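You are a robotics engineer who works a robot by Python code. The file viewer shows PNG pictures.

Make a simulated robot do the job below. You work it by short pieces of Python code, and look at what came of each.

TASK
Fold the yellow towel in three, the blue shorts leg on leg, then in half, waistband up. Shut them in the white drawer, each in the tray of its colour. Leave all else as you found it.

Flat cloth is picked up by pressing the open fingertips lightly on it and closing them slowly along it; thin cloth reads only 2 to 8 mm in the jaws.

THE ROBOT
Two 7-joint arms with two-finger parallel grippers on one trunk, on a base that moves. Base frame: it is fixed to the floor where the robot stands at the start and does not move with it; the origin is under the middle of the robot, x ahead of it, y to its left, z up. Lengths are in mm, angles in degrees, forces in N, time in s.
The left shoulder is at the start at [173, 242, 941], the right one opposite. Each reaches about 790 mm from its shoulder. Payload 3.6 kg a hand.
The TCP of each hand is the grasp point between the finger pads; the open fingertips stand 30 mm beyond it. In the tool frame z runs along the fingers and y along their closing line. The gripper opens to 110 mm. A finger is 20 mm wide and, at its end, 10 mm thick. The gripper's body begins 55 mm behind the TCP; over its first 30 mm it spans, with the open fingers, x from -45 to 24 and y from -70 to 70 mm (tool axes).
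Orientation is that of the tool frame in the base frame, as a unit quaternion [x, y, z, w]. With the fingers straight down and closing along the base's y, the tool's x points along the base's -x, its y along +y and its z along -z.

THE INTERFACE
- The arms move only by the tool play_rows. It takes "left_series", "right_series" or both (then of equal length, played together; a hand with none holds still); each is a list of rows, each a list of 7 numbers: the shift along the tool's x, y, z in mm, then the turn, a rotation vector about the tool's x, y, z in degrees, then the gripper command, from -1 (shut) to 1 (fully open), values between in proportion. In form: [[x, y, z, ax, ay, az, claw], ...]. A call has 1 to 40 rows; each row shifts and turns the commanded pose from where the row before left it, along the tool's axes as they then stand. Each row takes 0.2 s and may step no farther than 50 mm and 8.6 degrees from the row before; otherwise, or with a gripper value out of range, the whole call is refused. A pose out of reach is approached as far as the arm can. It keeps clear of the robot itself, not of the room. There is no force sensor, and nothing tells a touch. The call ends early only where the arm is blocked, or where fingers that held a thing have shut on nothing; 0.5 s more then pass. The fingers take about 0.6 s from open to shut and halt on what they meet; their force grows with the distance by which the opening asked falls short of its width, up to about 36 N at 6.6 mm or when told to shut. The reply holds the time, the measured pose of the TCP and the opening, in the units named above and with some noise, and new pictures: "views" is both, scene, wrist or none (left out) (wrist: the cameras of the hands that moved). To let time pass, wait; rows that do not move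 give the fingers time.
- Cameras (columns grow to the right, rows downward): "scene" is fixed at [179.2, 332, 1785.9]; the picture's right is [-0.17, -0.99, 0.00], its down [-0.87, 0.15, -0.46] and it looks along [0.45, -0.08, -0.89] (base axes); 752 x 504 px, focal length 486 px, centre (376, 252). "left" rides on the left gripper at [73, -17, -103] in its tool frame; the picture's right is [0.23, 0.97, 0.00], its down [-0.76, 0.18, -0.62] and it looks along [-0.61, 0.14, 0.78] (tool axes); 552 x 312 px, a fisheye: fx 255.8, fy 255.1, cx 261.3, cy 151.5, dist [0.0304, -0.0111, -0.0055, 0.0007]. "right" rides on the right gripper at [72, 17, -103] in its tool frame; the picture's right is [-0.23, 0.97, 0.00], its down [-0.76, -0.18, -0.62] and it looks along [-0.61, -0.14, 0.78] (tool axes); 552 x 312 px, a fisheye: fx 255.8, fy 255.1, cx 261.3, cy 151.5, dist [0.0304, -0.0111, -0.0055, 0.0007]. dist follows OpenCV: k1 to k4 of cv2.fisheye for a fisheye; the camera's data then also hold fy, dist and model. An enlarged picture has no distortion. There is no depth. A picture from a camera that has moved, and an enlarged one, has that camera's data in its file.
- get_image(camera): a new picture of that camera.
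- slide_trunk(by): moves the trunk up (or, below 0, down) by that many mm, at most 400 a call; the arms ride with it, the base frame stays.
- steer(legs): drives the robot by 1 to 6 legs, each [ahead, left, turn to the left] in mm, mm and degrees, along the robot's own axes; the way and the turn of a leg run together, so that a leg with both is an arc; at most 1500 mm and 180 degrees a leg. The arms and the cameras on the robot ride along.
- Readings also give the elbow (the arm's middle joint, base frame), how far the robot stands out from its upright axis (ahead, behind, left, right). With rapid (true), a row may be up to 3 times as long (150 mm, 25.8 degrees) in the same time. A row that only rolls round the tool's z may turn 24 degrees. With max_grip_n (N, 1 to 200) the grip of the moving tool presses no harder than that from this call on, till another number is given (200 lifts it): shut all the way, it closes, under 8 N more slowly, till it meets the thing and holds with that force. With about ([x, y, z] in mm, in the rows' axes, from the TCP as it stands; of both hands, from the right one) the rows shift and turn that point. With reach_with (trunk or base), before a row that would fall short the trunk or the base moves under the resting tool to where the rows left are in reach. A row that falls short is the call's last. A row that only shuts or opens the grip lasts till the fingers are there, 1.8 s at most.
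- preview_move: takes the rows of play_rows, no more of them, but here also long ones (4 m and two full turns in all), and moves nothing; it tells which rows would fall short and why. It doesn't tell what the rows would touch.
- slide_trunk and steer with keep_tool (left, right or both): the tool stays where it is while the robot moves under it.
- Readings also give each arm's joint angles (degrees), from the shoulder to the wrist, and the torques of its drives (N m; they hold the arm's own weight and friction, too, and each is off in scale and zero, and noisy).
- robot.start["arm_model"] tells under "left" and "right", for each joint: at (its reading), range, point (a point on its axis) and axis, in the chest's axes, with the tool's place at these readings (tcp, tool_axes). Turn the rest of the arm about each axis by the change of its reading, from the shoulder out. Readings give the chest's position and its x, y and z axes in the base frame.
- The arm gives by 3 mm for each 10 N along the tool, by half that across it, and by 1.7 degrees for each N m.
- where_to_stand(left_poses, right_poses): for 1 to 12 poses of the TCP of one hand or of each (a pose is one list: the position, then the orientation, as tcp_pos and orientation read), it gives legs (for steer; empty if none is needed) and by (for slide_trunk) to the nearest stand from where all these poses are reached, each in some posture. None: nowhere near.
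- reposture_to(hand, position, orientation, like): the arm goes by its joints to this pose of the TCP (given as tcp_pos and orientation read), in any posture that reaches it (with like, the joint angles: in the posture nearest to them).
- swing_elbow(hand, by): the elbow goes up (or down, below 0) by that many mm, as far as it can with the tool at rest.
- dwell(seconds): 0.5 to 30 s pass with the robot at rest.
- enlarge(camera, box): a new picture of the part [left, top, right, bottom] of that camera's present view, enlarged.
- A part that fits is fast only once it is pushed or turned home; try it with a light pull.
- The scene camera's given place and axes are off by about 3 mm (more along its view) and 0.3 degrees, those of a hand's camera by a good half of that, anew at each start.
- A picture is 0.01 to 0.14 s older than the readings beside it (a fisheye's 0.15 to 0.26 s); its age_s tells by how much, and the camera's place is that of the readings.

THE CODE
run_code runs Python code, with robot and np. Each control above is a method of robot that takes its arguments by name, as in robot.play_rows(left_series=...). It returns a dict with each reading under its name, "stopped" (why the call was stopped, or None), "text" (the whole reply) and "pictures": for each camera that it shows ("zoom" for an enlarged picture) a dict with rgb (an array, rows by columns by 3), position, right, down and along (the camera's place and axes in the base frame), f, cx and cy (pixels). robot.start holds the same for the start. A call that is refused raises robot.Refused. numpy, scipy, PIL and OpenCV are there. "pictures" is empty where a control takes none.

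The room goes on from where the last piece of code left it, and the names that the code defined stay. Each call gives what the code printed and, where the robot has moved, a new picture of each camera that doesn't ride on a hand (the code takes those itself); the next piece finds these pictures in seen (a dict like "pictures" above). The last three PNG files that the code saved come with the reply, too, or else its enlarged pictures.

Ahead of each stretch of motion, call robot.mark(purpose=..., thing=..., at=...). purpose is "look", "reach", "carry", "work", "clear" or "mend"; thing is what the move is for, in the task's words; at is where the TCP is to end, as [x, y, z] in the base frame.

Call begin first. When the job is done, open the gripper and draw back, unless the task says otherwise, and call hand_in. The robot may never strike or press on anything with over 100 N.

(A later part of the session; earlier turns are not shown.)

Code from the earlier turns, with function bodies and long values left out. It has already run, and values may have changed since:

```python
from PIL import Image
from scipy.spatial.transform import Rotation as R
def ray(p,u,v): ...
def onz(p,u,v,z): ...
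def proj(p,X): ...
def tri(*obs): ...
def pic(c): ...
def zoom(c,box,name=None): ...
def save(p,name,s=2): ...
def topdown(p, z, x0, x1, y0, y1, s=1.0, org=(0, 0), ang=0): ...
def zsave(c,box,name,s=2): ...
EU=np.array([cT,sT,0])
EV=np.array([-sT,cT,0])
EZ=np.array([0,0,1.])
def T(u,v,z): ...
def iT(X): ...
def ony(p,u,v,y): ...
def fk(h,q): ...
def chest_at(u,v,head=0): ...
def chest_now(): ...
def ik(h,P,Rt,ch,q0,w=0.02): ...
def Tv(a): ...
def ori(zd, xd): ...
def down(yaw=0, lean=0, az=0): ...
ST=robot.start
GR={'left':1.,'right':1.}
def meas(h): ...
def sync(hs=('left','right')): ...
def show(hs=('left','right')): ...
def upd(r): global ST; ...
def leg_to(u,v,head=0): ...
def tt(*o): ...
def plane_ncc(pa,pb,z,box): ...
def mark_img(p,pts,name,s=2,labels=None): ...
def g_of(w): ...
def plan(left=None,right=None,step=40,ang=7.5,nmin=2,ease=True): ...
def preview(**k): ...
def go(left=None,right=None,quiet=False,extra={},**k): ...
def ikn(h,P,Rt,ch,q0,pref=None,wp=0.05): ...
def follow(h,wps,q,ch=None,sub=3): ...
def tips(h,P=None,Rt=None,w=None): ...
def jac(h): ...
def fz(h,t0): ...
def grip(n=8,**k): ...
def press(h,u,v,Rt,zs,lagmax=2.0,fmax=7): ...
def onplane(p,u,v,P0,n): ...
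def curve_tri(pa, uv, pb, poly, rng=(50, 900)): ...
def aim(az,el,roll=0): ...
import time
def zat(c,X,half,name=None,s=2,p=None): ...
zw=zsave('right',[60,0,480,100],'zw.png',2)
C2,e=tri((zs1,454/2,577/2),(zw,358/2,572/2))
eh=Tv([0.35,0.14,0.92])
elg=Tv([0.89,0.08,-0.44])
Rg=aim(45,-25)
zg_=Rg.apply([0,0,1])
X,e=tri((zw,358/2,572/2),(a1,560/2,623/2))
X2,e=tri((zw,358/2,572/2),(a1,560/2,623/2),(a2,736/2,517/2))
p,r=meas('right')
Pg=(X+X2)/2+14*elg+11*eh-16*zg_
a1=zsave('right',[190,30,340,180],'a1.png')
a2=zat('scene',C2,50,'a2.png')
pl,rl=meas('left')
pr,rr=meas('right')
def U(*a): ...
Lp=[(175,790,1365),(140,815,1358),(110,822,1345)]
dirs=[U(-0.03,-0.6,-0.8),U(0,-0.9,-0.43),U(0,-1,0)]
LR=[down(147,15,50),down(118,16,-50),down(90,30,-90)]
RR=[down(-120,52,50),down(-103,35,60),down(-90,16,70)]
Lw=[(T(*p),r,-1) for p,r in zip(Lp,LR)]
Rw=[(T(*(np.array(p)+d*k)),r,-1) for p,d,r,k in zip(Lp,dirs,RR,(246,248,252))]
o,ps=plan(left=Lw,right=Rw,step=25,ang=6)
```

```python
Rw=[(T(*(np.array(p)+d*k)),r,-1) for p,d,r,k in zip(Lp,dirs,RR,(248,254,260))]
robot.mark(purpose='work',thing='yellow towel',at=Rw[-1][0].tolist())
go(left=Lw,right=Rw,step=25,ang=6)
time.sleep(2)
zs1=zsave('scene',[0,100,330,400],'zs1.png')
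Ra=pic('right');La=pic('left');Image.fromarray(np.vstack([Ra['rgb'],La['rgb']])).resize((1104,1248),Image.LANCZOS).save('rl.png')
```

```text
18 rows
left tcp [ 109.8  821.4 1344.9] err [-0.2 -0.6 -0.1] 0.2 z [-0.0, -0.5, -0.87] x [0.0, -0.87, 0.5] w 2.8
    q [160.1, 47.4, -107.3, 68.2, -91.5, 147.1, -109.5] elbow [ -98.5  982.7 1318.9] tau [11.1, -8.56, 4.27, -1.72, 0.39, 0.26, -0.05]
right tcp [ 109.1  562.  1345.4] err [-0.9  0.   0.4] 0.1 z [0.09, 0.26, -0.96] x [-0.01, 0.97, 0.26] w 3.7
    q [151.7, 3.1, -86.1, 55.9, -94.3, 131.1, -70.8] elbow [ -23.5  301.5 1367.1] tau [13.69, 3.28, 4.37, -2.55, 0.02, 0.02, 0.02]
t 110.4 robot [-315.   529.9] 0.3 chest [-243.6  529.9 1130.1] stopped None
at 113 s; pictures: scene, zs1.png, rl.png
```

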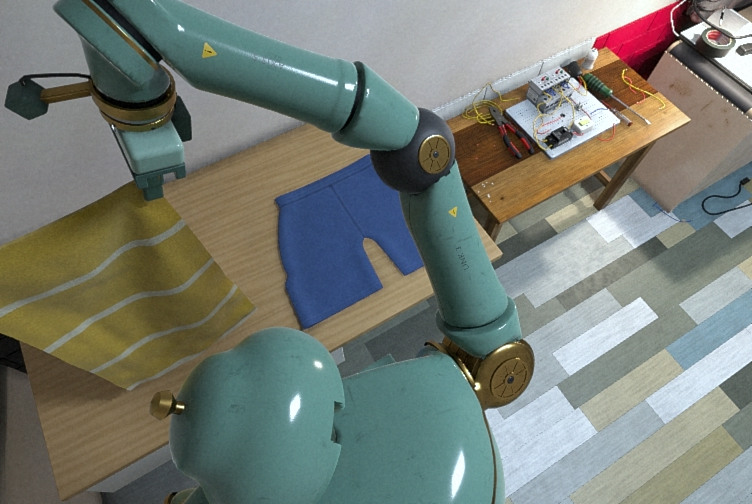

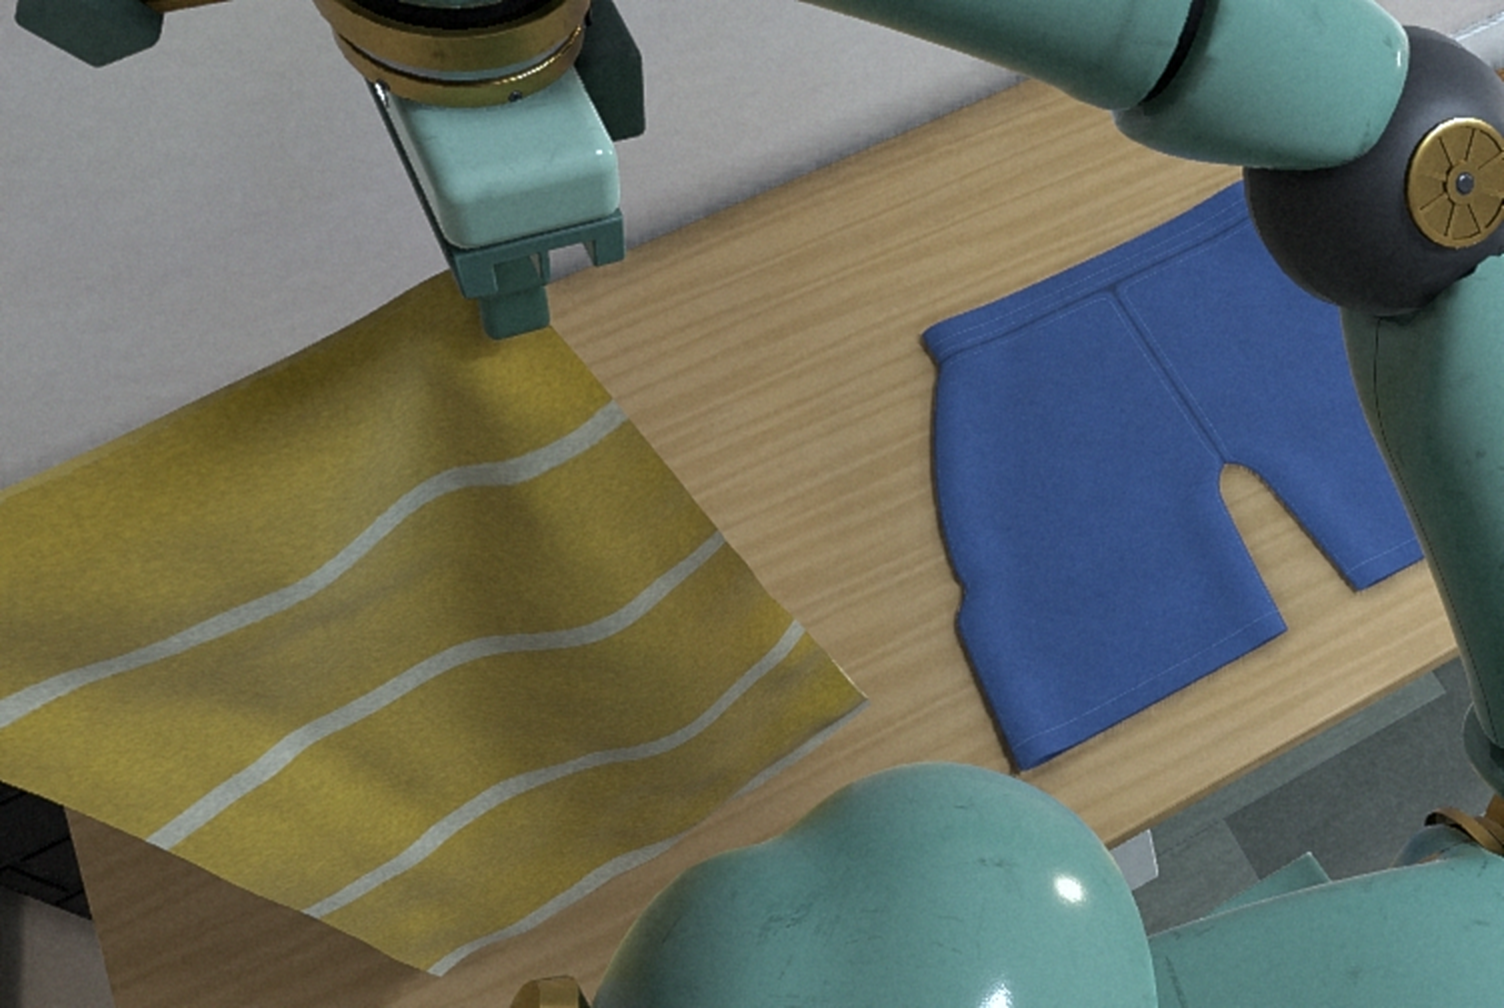

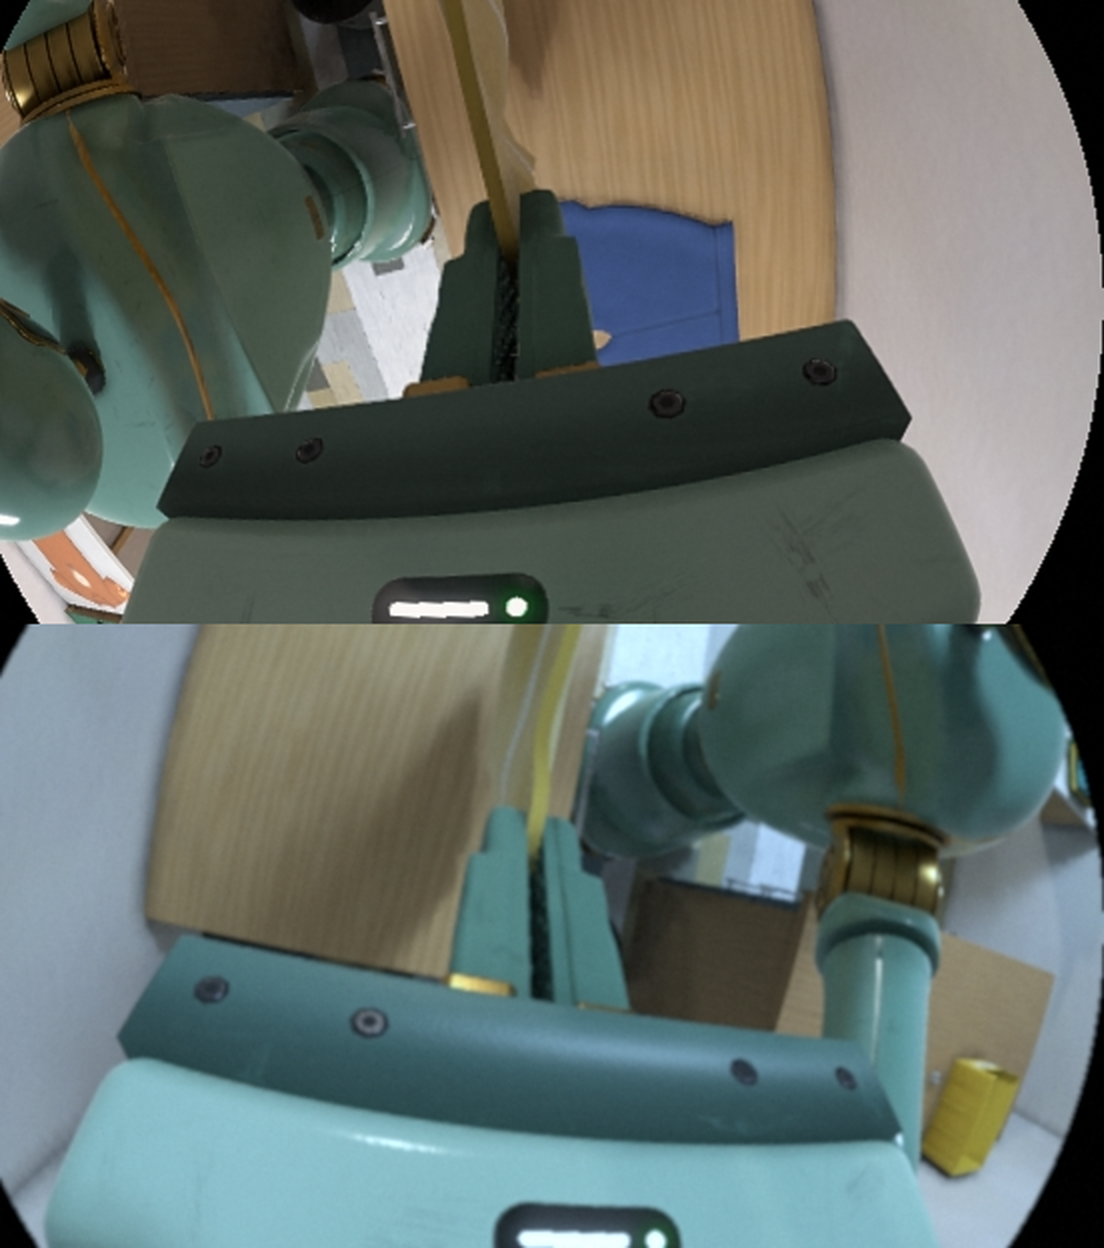

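```python
zs1=zsave('scene',[0,100,330,400],'zs1.png')
zw=zsave('right',[60,0,480,100],'zw.png',2);zwl=zsave('left',[60,0,480,100],'zwl.png',2)
for u0 in (105,115,130):
    print(u0,[iT(onplane(zs1,a/2,b/2,T(u0,0,0),EU)).round(0) for a,b in [(868,702),(800,628),(720,537),(620,408),(440,975),(315,915),(158,843)]])
```

```text
105 [array([105., 538., 903.]), array([ 105.,  548., 1022.]), array([ 105.,  556., 1134.]), array([ 105.,  560., 1249.]), array([105., 817., 841.]), array([105., 816., 981.]), array([ 105.,  817., 1108.])]
115 [array([115., 538., 881.]), array([ 115.,  548., 1003.]), array([ 115.,  557., 1117.]), array([ 115.,  561., 1236.]), array([115., 824., 818.]), array([115., 824., 961.]), array([ 115.,  824., 1091.])]
130 [array([130., 539., 849.]), array([130., 550., 974.]), array([ 130.,  558., 1093.]), array([ 130.,  563., 1216.]), array([130., 836., 783.]), array([130., 835., 931.]), array([ 130.,  836., 1066.])]
at 113 s; pictures: zs1.png, zw.png, zwl.png
```

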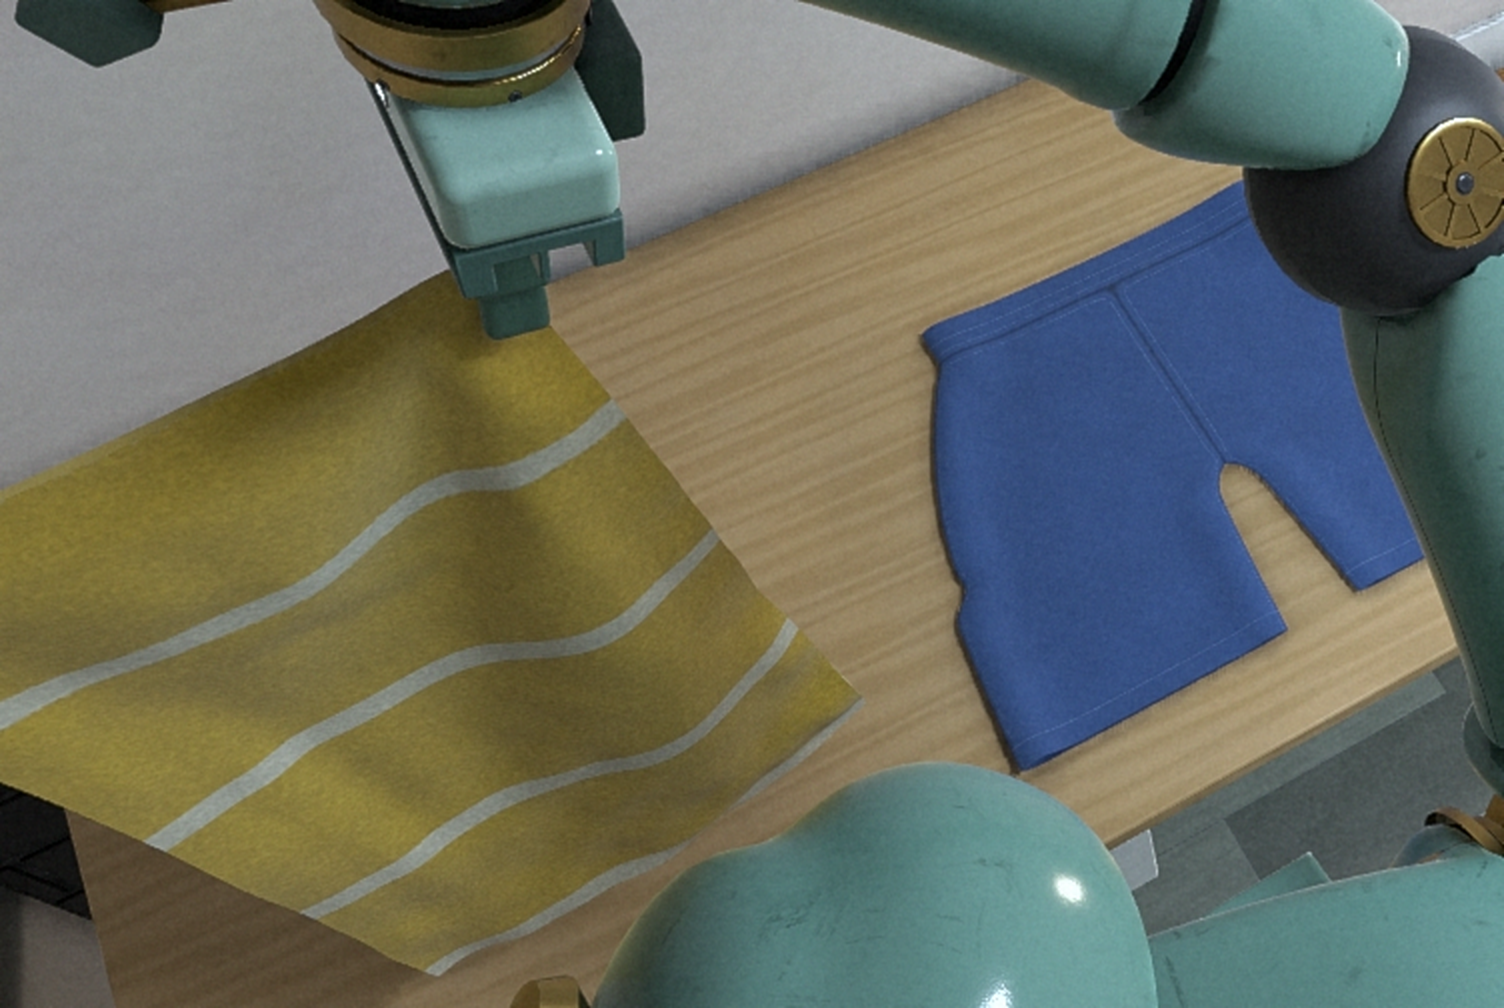

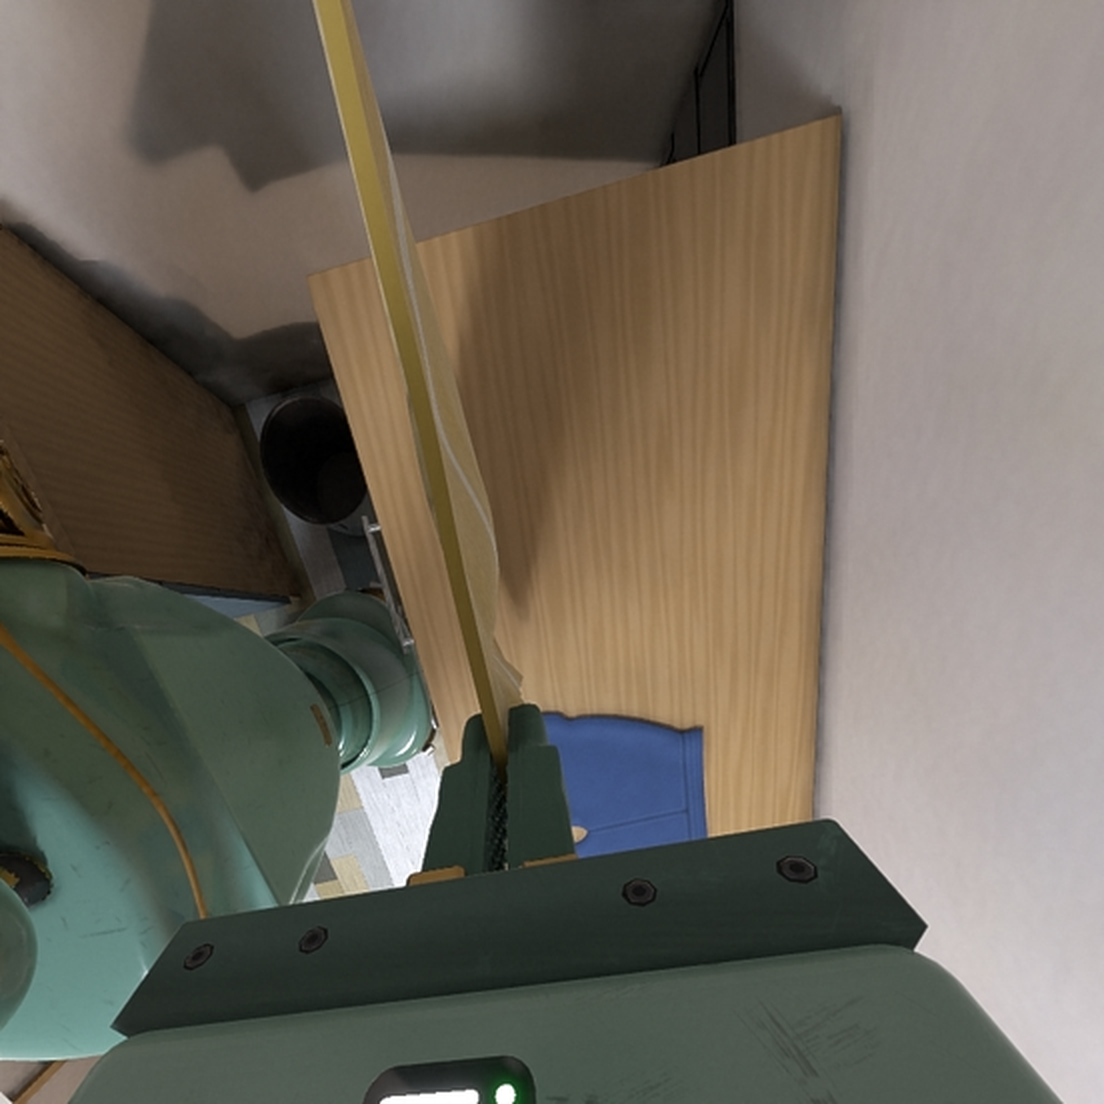

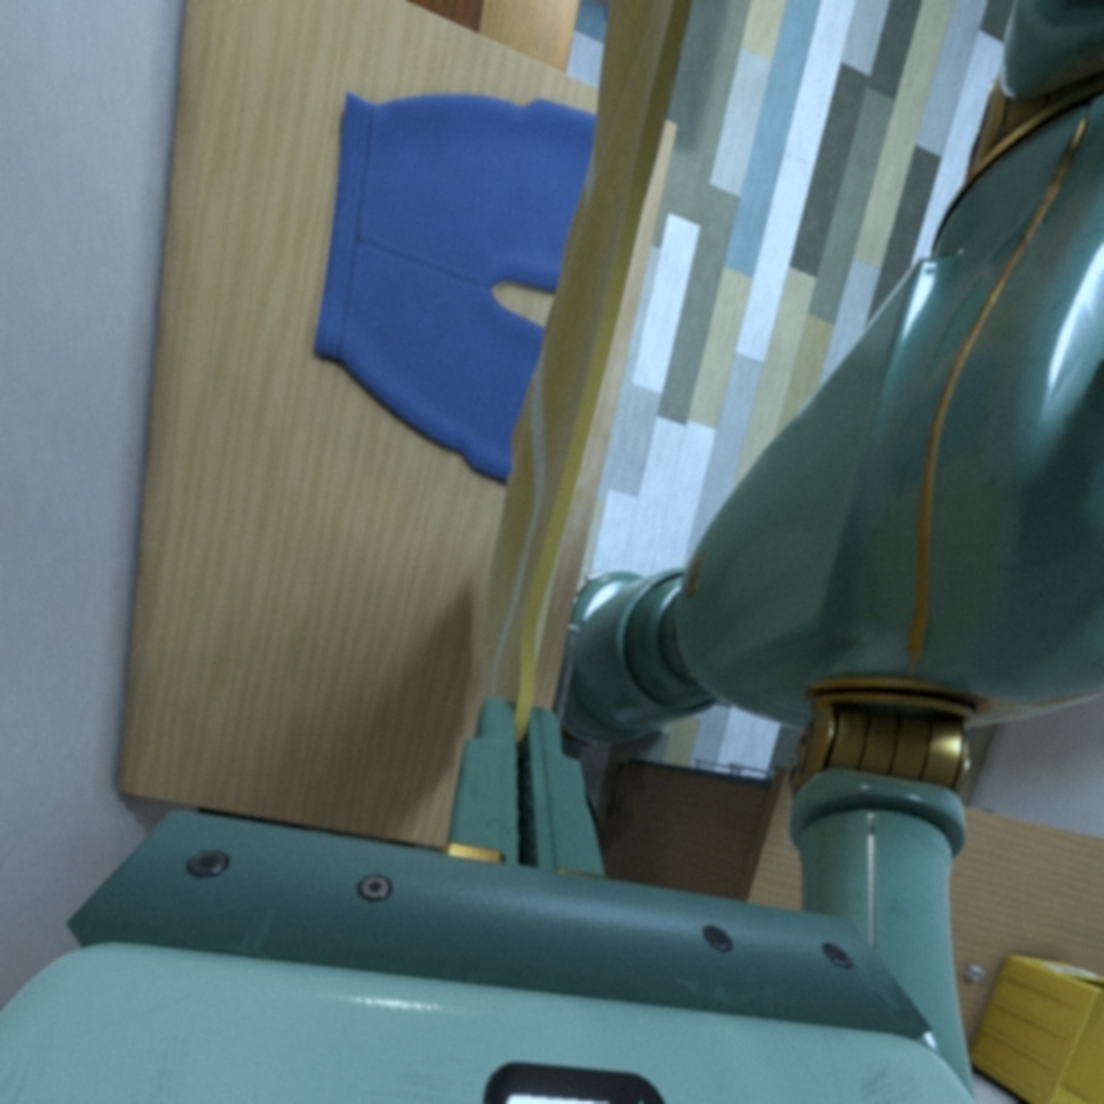

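```python
RL0=down(90,30,-90);RR0=down(-90,14,90)
def fwd(phi): return R.from_rotvec(np.cross(-EZ,EU)*np.radians(phi))
VL,VR=824,559
def pair(uf,zf,phi,g=-1,dv=0,dul=0,dur=0):
    u=uf-27*np.sin(np.radians(phi));z=zf+27*np.cos(np.radians(phi))
    return (T(u+dul,VL+dv,z),fwd(phi)*RL0,g),(T(u+dur,VR-dv,z),fwd(phi)*RR0,g)
def both(ws): return dict(left=[w[0] for w in ws],right=[w[1] for w in ws])
W1=both([pair(88,1266,0),pair(145,1234,4),pair(210,1165,12),pair(308,1065,22),pair(422,945,33)])
W2=both([pair(395,930,35),pair(340,912,35),pair(298,868,35),pair(280,824,35)])
for h in ('right','left'): follow(h,[w[:2] for w in W1[h]+W2[h]],np.array(ST[h+'_joint angles']),sub=2)
preview(left=W1['left']+W2['left'],right=W1['right']+W2['right'],step=28,ang=6)
```

```text
right [  88.  559. 1293.] [144.   8. -81.  72. -93. 126. -57.] 0.0 elbow [   4.  272. 1341.]
right [ 143.1  559.  1260.9] [140.   8. -84.  69. -96. 120. -61.] 0.0 elbow [  21.  275. 1322.]
right [ 204.4  559.  1191.4] [ 132.   10.  -87.   75. -103.  106.  -56.] 0.0 elbow [  46.  265. 1284.]
right [ 297.9  559.  1090. ] [ 120.    9.  -94.   71. -110.   87.  -54.] 0.0 elbow [  73.  271. 1225.]
right [407.3 559.  967.6] [ 105.   -1.  -98.   45. -115.   63.  -59.] 0.0 elbow [  88.  325. 1138.]
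right [379.5 559.  952.1] [ 106.    5. -103.   61. -121.   60.  -44.] 0.0 elbow [  89.  293. 1143.]
right [324.5 559.  934.1] [ 109.   10. -108.   80. -129.   60.  -27.] 0.0 elbow [  88.  264. 1155.]
right [282.5 559.  890.1] [ 107.   11. -113.   90. -139.   60.  -13.] 0.0 elbow [  88.  258. 1145.]
right [264.5 559.  846.1] [ 104.   10. -116.   91. -146.   58.   -5.] 0.0 elbow [  89.  262. 1123.]
left [  88.  824. 1293.] [148.  59. -90.  86. -93. 141. -95.] 0.0 elbow [ -99. 1023. 1262.]
left [ 143.1  824.  1260.9] [139.  57. -86.  83. -96. 132. -97.] 0.0 elbow [ -73. 1018. 1246.]
left [ 204.4  824.  1191.4] [126.  58. -83.  86. -96. 113. -94.] 0.0 elbow [ -58. 1023. 1208.]
left [ 297.9  824.  1090. ] [110.  55. -81.  79. -95.  89. -97.] 0.0 elbow [ -26. 1010. 1160.]
left [407.3 824.  967.6] [  94.   40.  -77.   53.  -90.   68. -113.] 0.0 elbow [  30.  950. 1098.]
left [379.5 824.  952.1] [  90.   47.  -77.   67.  -91.   61. -106.] 0.0 elbow [   3.  982. 1086.]
left [324.5 824.  934.1] [ 86.  57. -78.  85. -94.  54. -95.] 0.0 elbow [ -41. 1020. 1081.]
left [282.5 824.  890.1] [ 79.  63. -79.  94. -96.  46. -90.] 0.0 elbow [ -72. 1038. 1069.]
left [264.5 824.  846.1] [ 73.  64. -79.  95. -96.  39. -89.] 0.0 elbow [ -82. 1040. 1054.]
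27 rows
every row is in reach
at 113 s; pictures: scene
```

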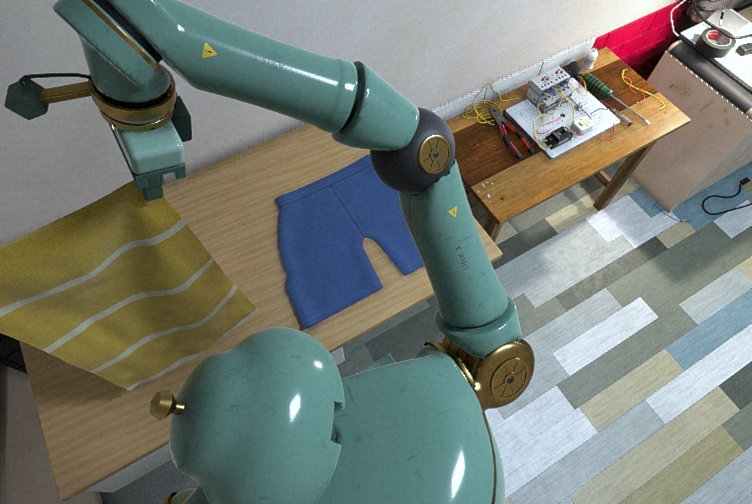

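```python
robot.mark(purpose='work',thing='yellow towel',at=W1['right'][-1][0].tolist())
go(**W1,step=22,ang=6)
zs1=zsave('scene',[40,170,330,420],'zs1.png')
zw=zsave('right',[60,0,480,100],'zw.png',2);zwl=zsave('left',[60,0,480,100],'zwl.png',2)
```

```text
25 rows
left tcp [407.2 822.6 967. ] err [-0.1 -1.4 -0.6] 0.2 z [0.47, -0.5, -0.73] x [-0.27, -0.87, 0.42] w 2.8
    q [100.7, 40.2, -92.0, 53.2, -77.1, 62.2, -113.6] elbow [  30.   952.3 1119. ] tau [19.39, 1.08, 5.54, -0.57, 0.12, -0.6, -0.02]
right tcp [406.4 560.1 968.1] err [-0.9  1.1  0.5] 0.3 z [0.52, 0.24, -0.82] x [-0.14, 0.97, 0.2] w 3.4
    q [103.7, -0.8, -95.0, 46.0, -118.2, 65.0, -60.1] elbow [  88.3  323.  1133. ] tau [23.81, 1.35, 5.35, 0.33, -0.43, -0.27, 0.08]
t 118.6 robot [-315.1  529.9] 0.3 chest [-243.2  530.  1128.9] stopped None
at 119 s; pictures: scene, zs1.png, zw.png, zwl.png
```

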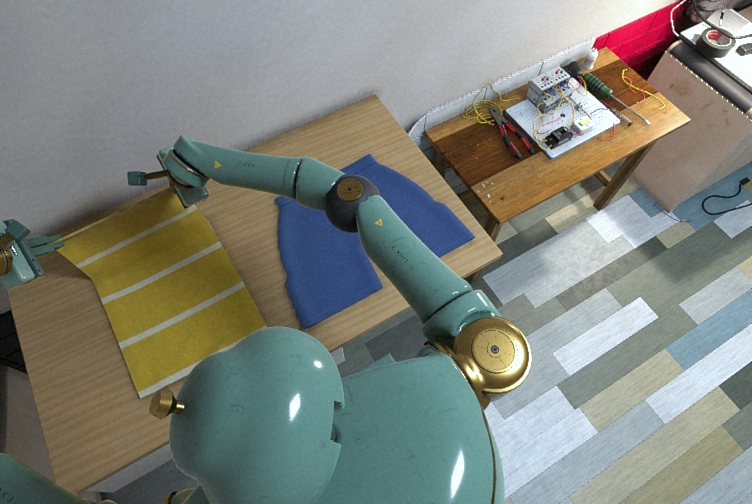

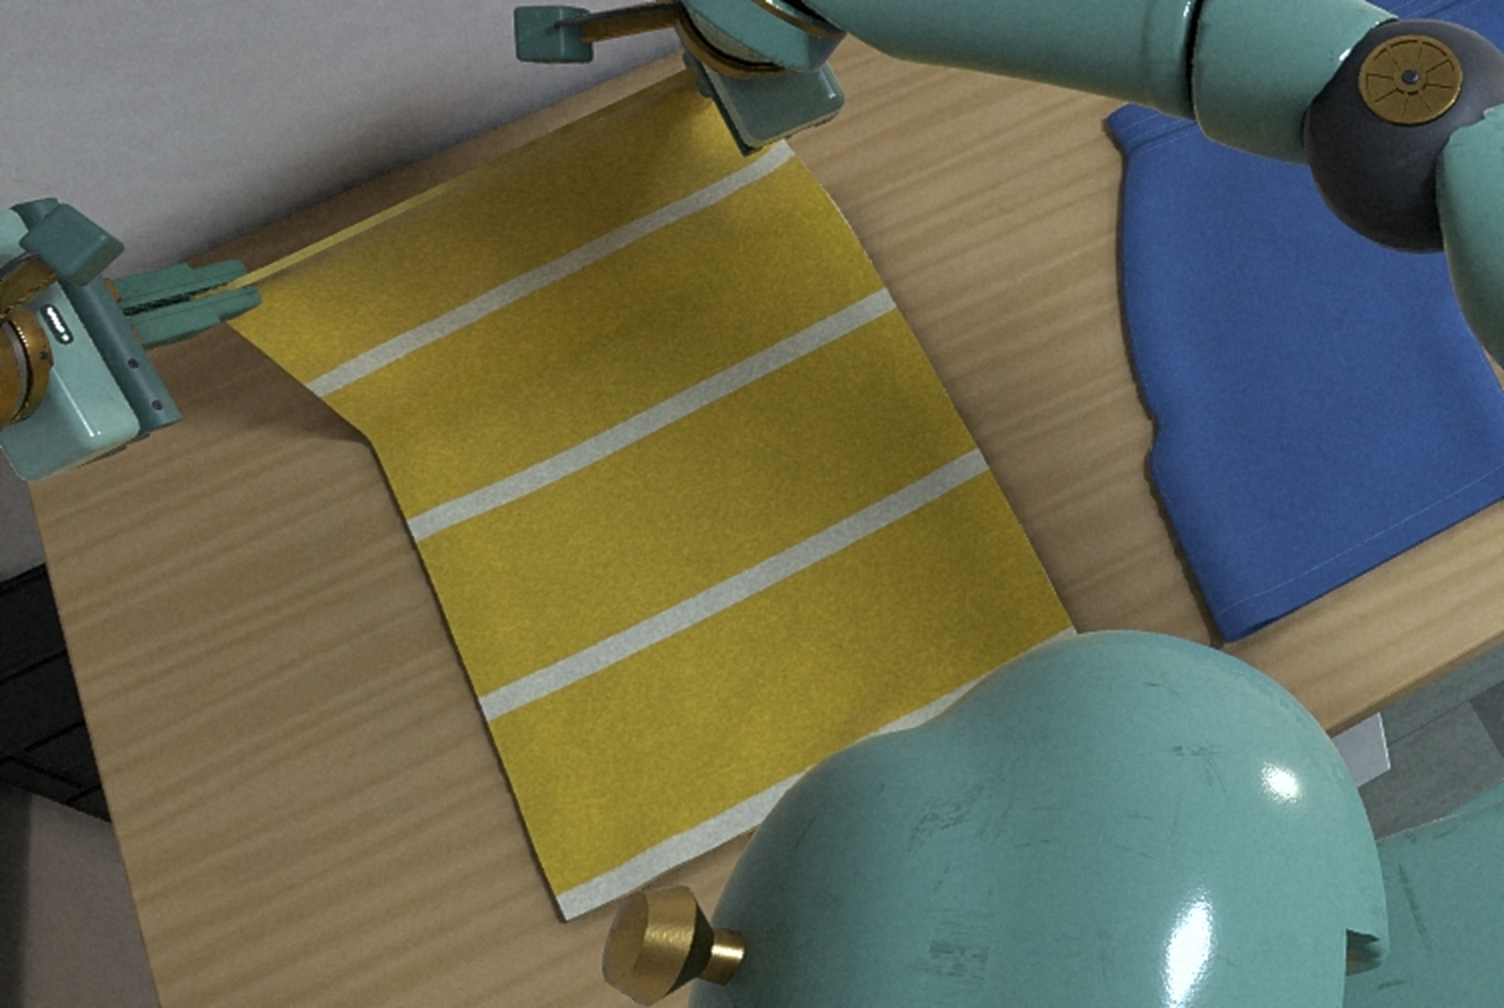

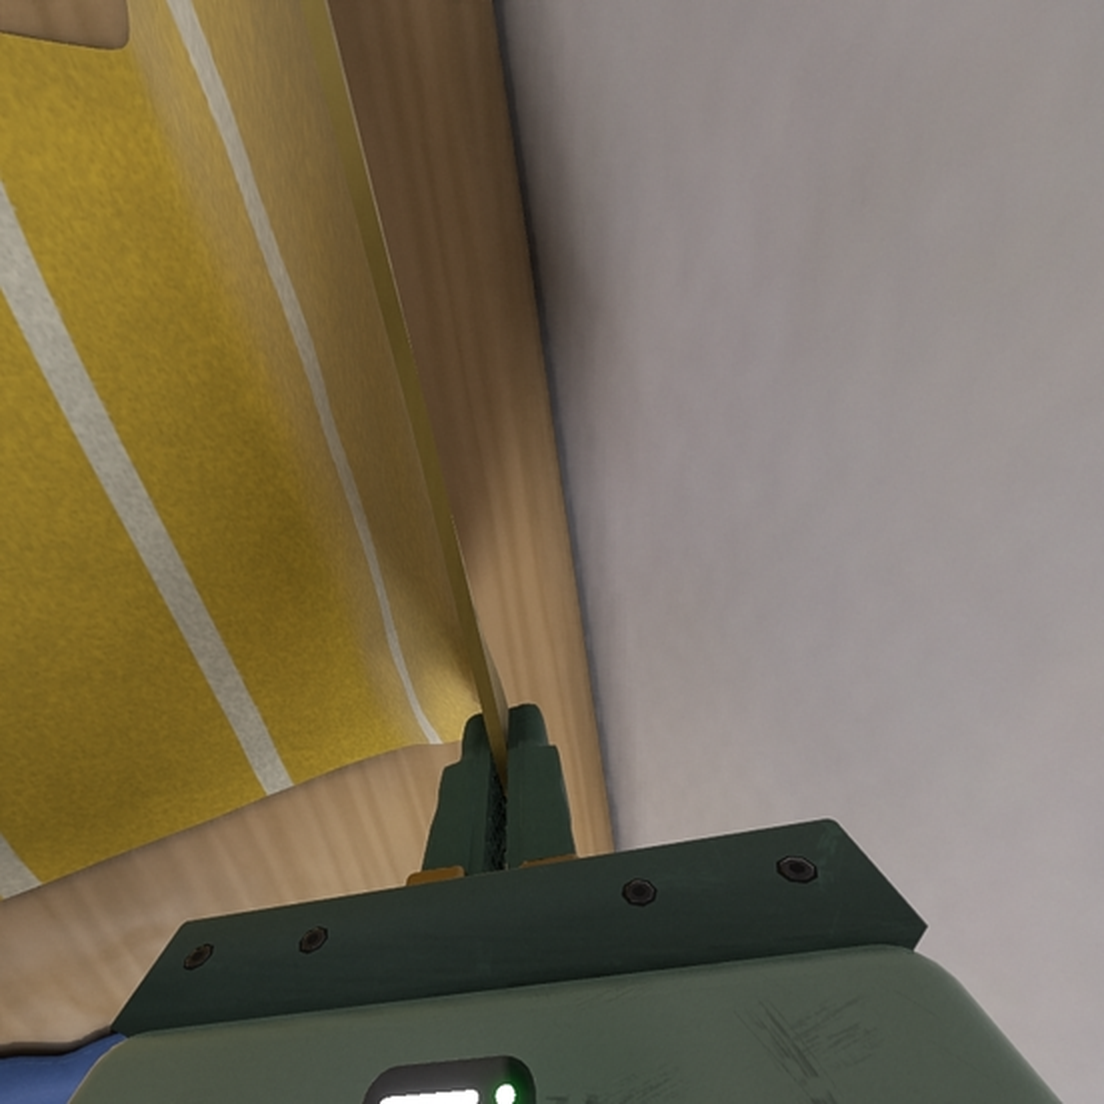

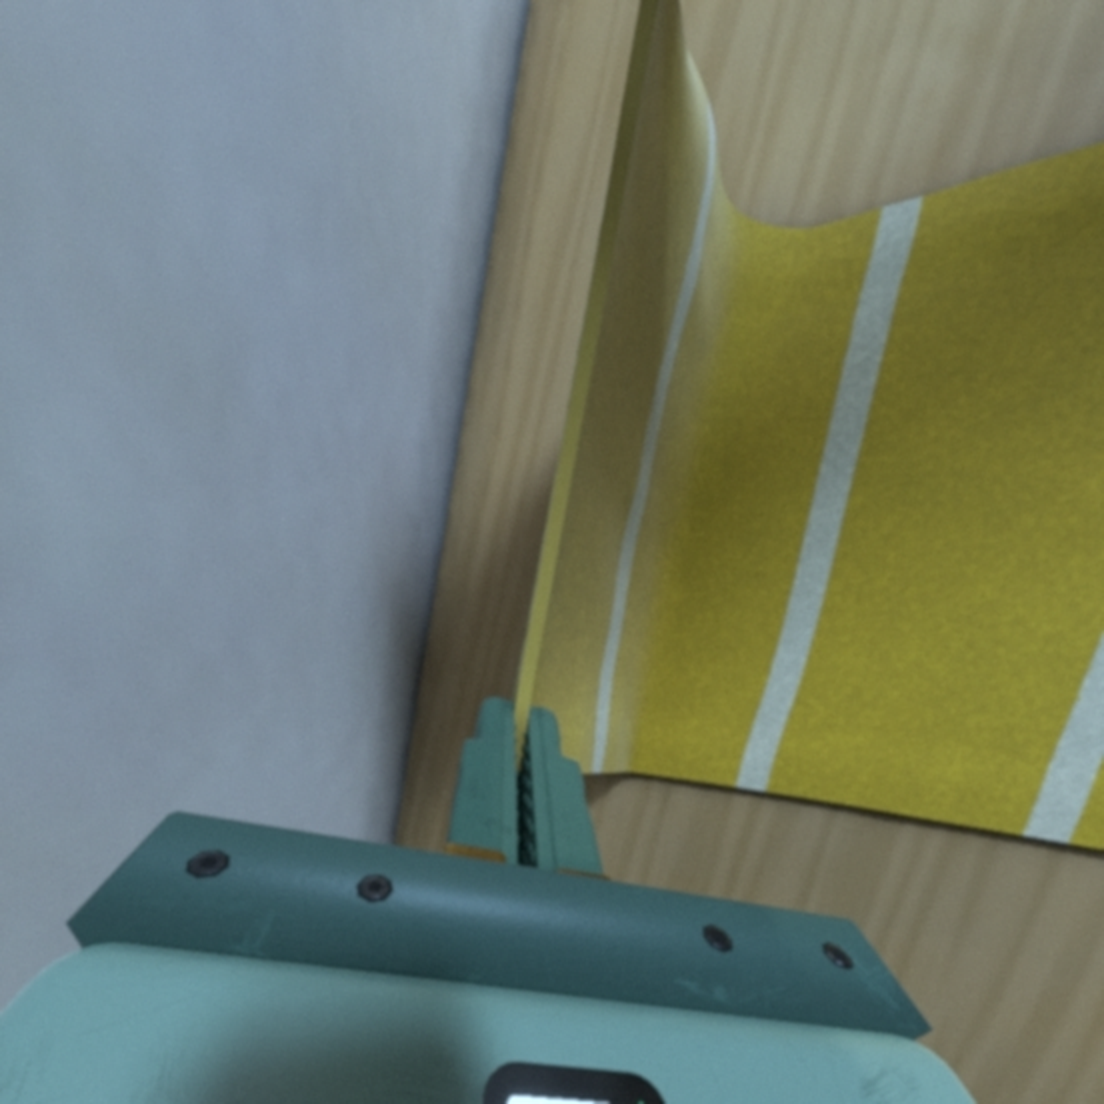

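```python
ZC=805
f=lambda p,a,b,z=ZC:iT(onz(p,a/2,b/2,z))[:2]
print('scene left edge',[f(zs1,*x) for x in [(566,920),(556,896),(489,720),(480,698),(417,540),(409,520)]])
print('scene right edge',[f(zs1,*x) for x in [(1072,628),(989,468),(979,449),(896,307),(886,289)]])
print('left cam, left edge',[f(zwl,*x) for x in [(1070,843),(1024,835),(767,790),(737,786)]],'right edge',[f(zwl,*x) for x in [(921,197),(883,207)]])
print('right cam, right edge',[f(zw,*x) for x in [(38,885),(267,795),(293,784)]])
print('left tips in scene',tt((zs1,255/2,285/2),(zwl,520/2,703/2)),iT(meas('left')[0]+meas('left')[1].apply([10,0,30])))
```

```text
scene left edge [array([ 95.8, 817.3]), array([109.5, 818. ]), array([213.1, 820.1]), array([226.8, 820.6]), array([329.5, 824. ]), array([343.1, 824.5])]
scene right edge [array([107.1, 542.3]), array([213.4, 543.4]), array([226.6, 543.6]), array([332.2, 549.3]), array([346. , 549.8])]
left cam, left edge [array([212.3, 808. ]), array([226.9, 808.4]), array([329.3, 811. ]), array([344. , 812.1])] right edge [array([334.2, 529.8]), array([348.6, 529.8])]
right cam, right edge [array([228.7, 535.8]), array([333.6, 540.5]), array([348.1, 541.5])]
left tips in scene (array([408.2, 803.5, 957. ]), [5.5, 5.5]) [418.5 798.9 949.3]
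at 119 s; pictures: none, as the robot has not moved
```

```python
def pair2(uf,zf,phi,sv,du=0,g=-1):
    a,b=pair(uf,zf,phi,g,dul=-du,dur=du)
    return (a[0]+sv*EV,a[1],g),(b[0]+sv*EV,b[1],g)
W2=both([pair2(394,932,35,-3,0.5),pair2(345,912,35,-7,1),pair2(308,872,35,-10,1.5),pair2(291,826,35,-12,2)])
robot.mark(purpose='work',thing='yellow towel',at=W2['right'][-1][0].tolist())
go(**W2,step=20,ang=6)
zs1=zsave('scene',[40,170,330,420],'zs1.png')
zw=zsave('right',[60,0,480,100],'zw.png',2);zwl=zsave('left',[60,0,480,100],'zwl.png',2)
```

```text
11 rows
left tcp [272.9 811.2 847.9] err [-0.7 -0.8 -0.2] 0.1 z [0.5, -0.5, -0.71] x [-0.29, -0.87, 0.41] w 2.8
    q [89.1, 62.1, -99.2, 95.0, -89.5, 31.3, -84.9] elbow [ -60.7 1034.6 1084. ] tau [13.59, 2.76, 6.72, 0.03, 0.08, -0.48, -0.05]
right tcp [276.4 547.5 848.6] err [-1.2  0.5  0.5] 0.2 z [0.56, 0.25, -0.79] x [-0.14, 0.97, 0.2] w 3.4
    q [94.9, 14.8, -104.3, 90.3, -151.3, 65.4, -18.7] elbow [  82.9  237.7 1082. ] tau [19.24, 0.69, 7.15, 1.78, -0.45, -0.02, -0.04]
t 121.7 robot [-315.   529.9] 0.3 chest [-243.9  530.1 1130.1] stopped None
at 122 s; pictures: scene, zs1.png, zw.png, zwl.png
```

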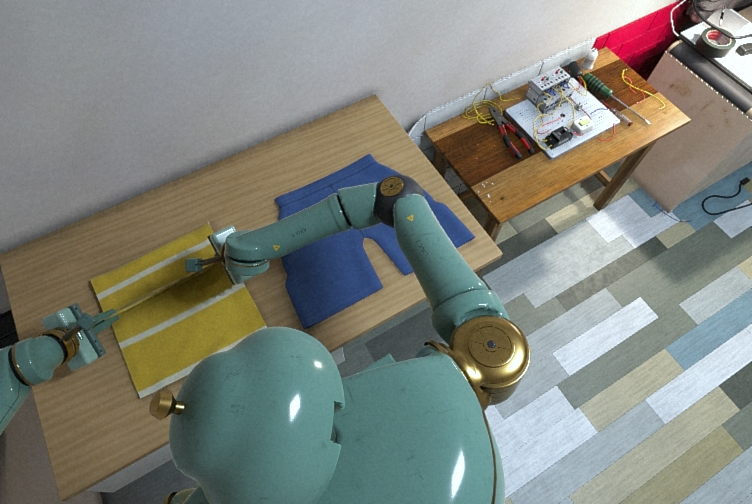

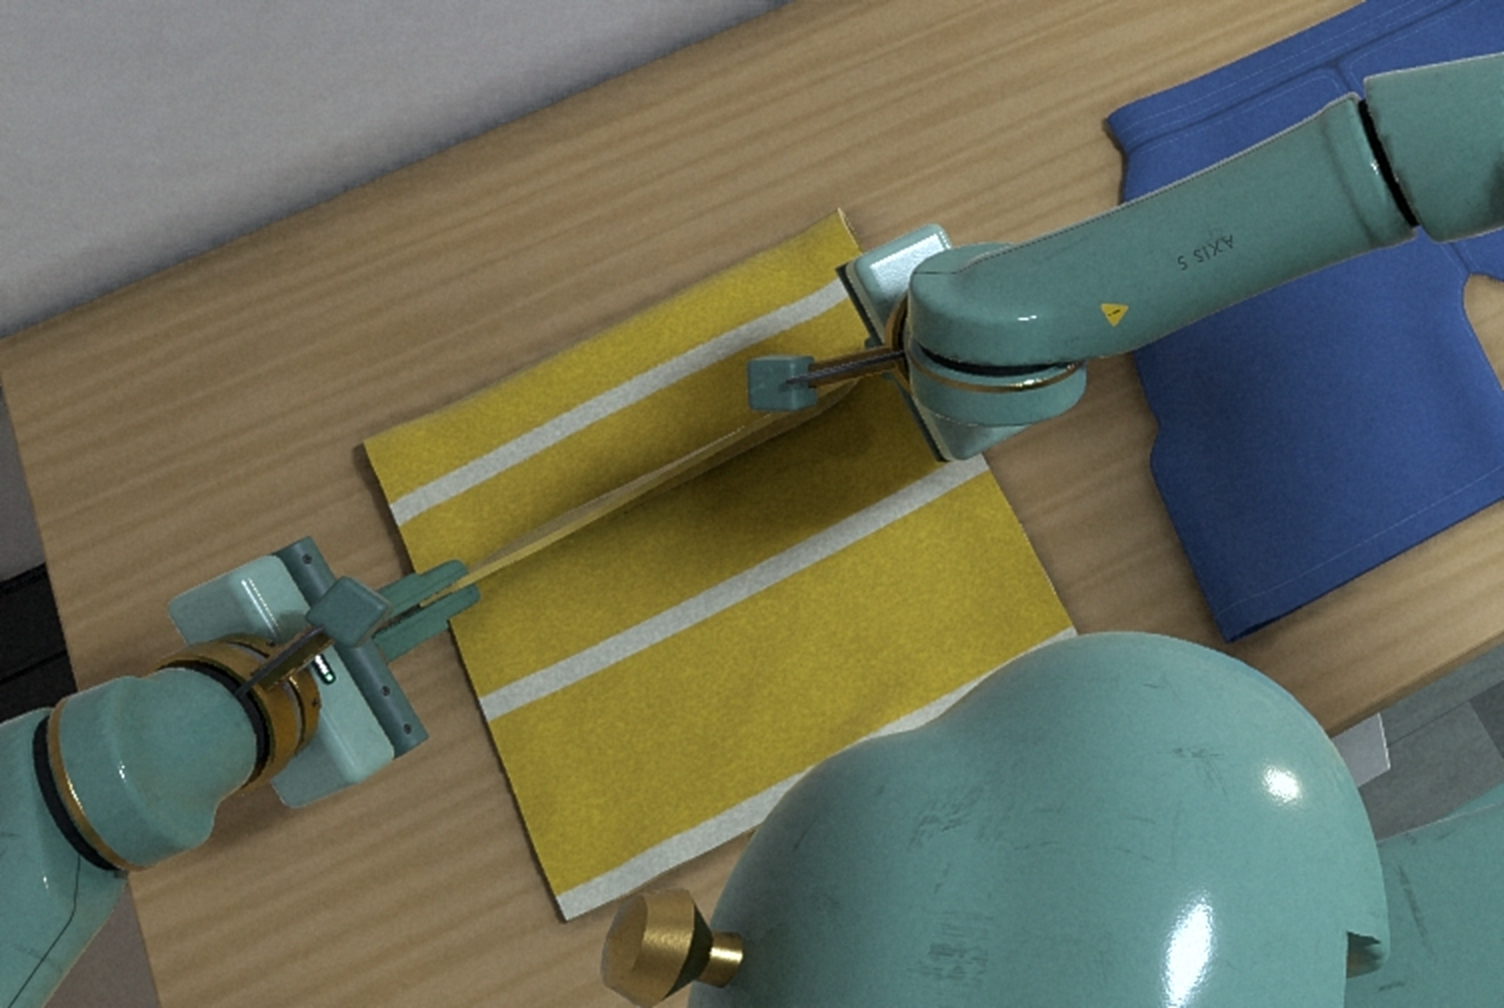

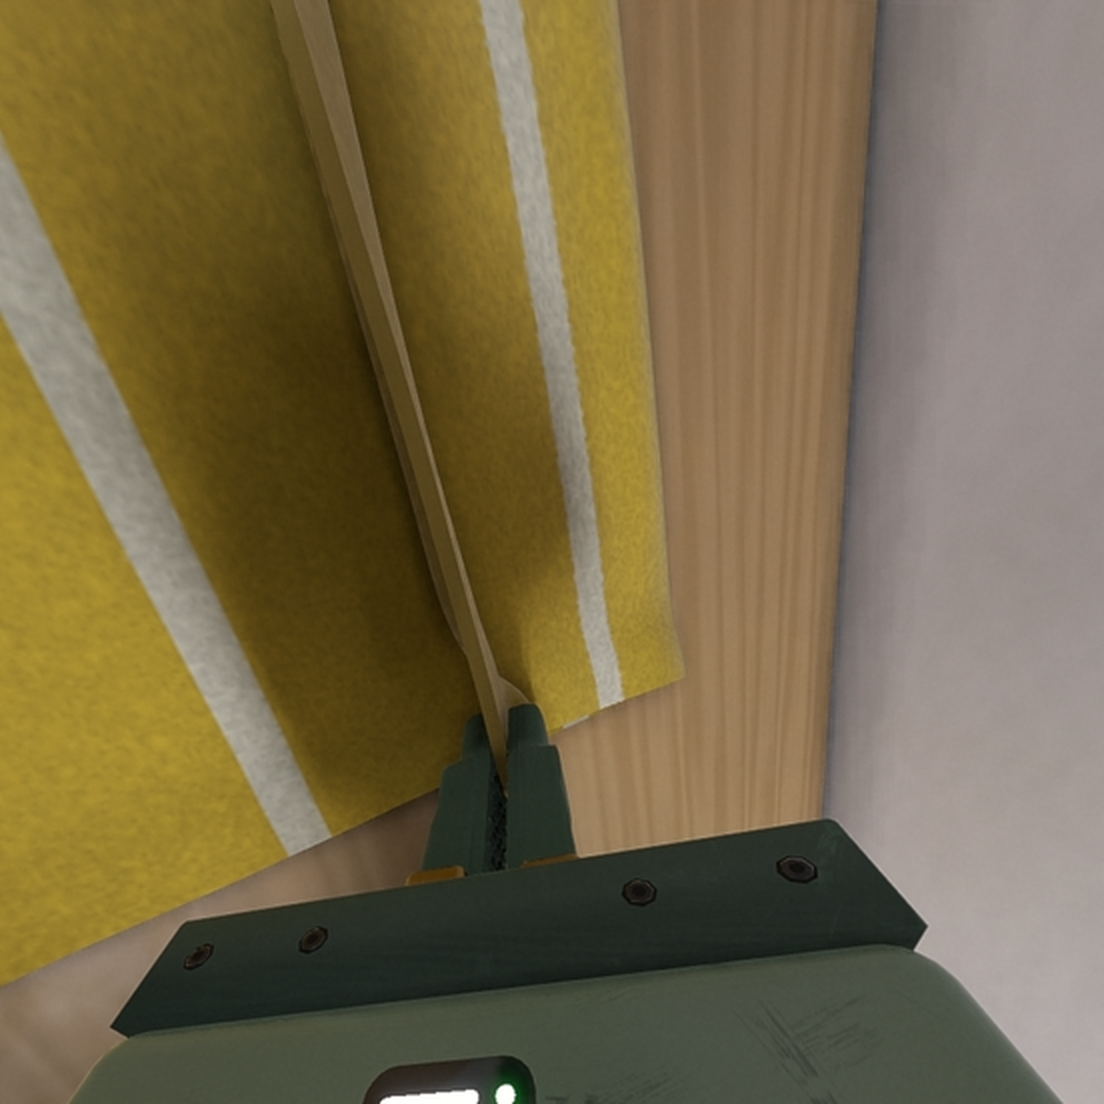

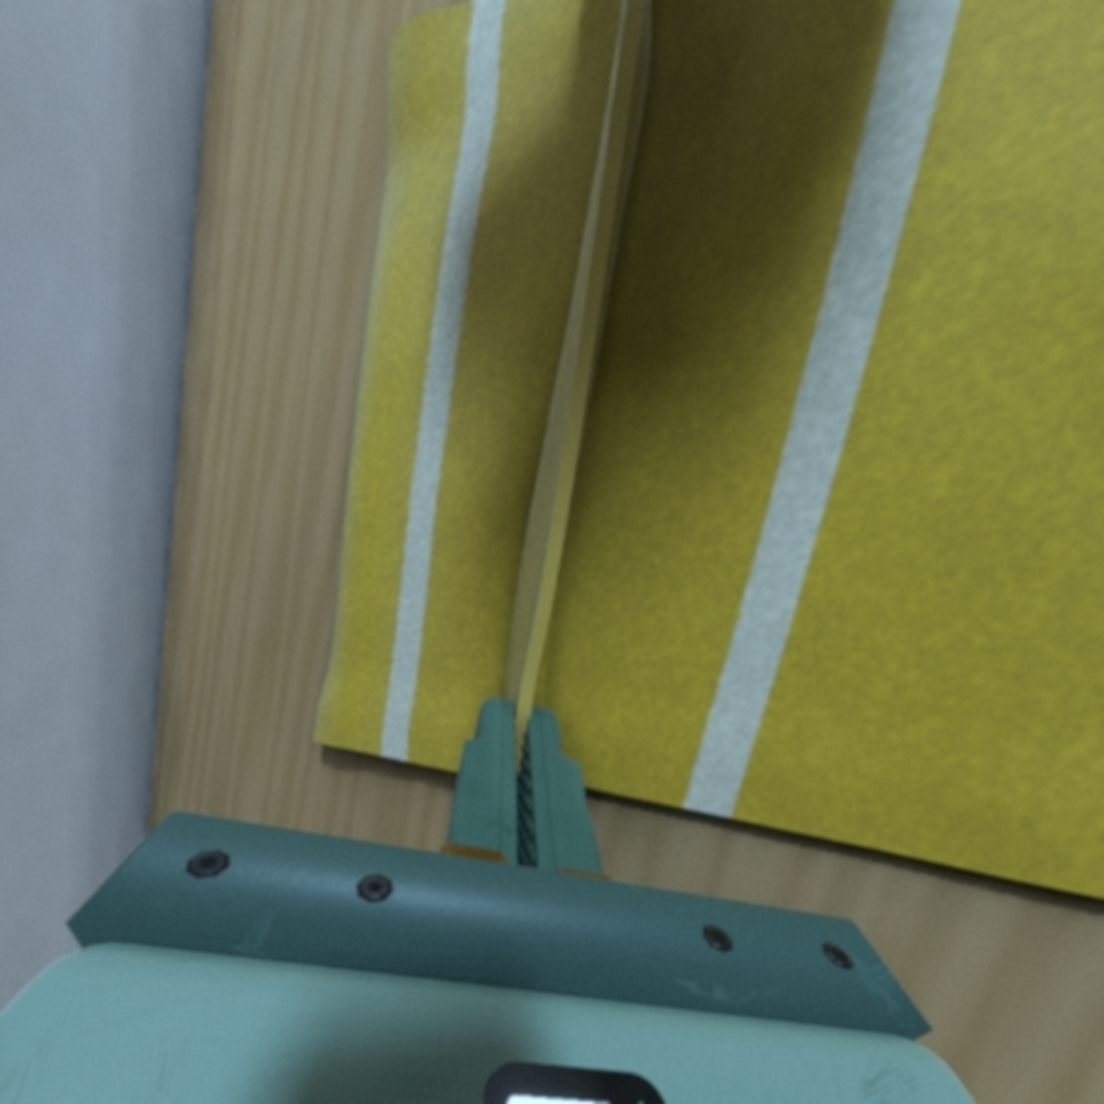

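```python
print('crease',f(zs1,362,445,815),f(zs1,600,330,812),f(zs1,840,208,815))
print('top stripe L',f(zs1,390,502,809),f(zs1,399,524,809),'R',f(zs1,840,277,809),f(zs1,850,295,809))
print('left cam crease',f(zwl,315,740,815),'stripe',f(zwl,381,756,809),f(zwl,407,760,809),'bottom stripe',f(zwl,684,807),f(zwl,732,817))
print('right cam crease',f(zw,683,680,815),'stripe',f(zw,622,700,809),f(zw,600,708,809),'bottom stripe',f(zw,330,838),f(zw,287,856))
```

```text
crease [392.8 831. ] [398.  697.7] [402.8 552.1]
top stripe L [356.  829.1] [340.9 828.5] R [363.9 569.3] [350.  568.7]
left cam crease [399.4 819. ] stripe [361.2 819.1] [345.5 817.9] bottom stripe [229.  810.5] [214.4 810.1]
right cam crease [394.4 544.5] stripe [361.  544.5] [347.8 544.8] bottom stripe [227.  536.2] [212.9 536.2]
at 122 s; pictures: none, as the robot has not moved
```

```python
print(tt((zw,683/2,680/2),(zwl,397/2,27/2)),tt((zw,622/2,700/2),(zwl,472/2,0/2)))
a=zat('left',T(395,819,812),40,'a1.png');b=zat('right',T(395,545,812),40,'a2.png');c=zat('scene',T(395,828,812),22,'a3.png')
```

```text
(array([392.8, 545.8, 821.7]), [4.1, 4.1]) (array([360.2, 546.3, 816.9]), [4.9, 4.9])
at 122 s; pictures: a1.png, a2.png, a3.png
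```

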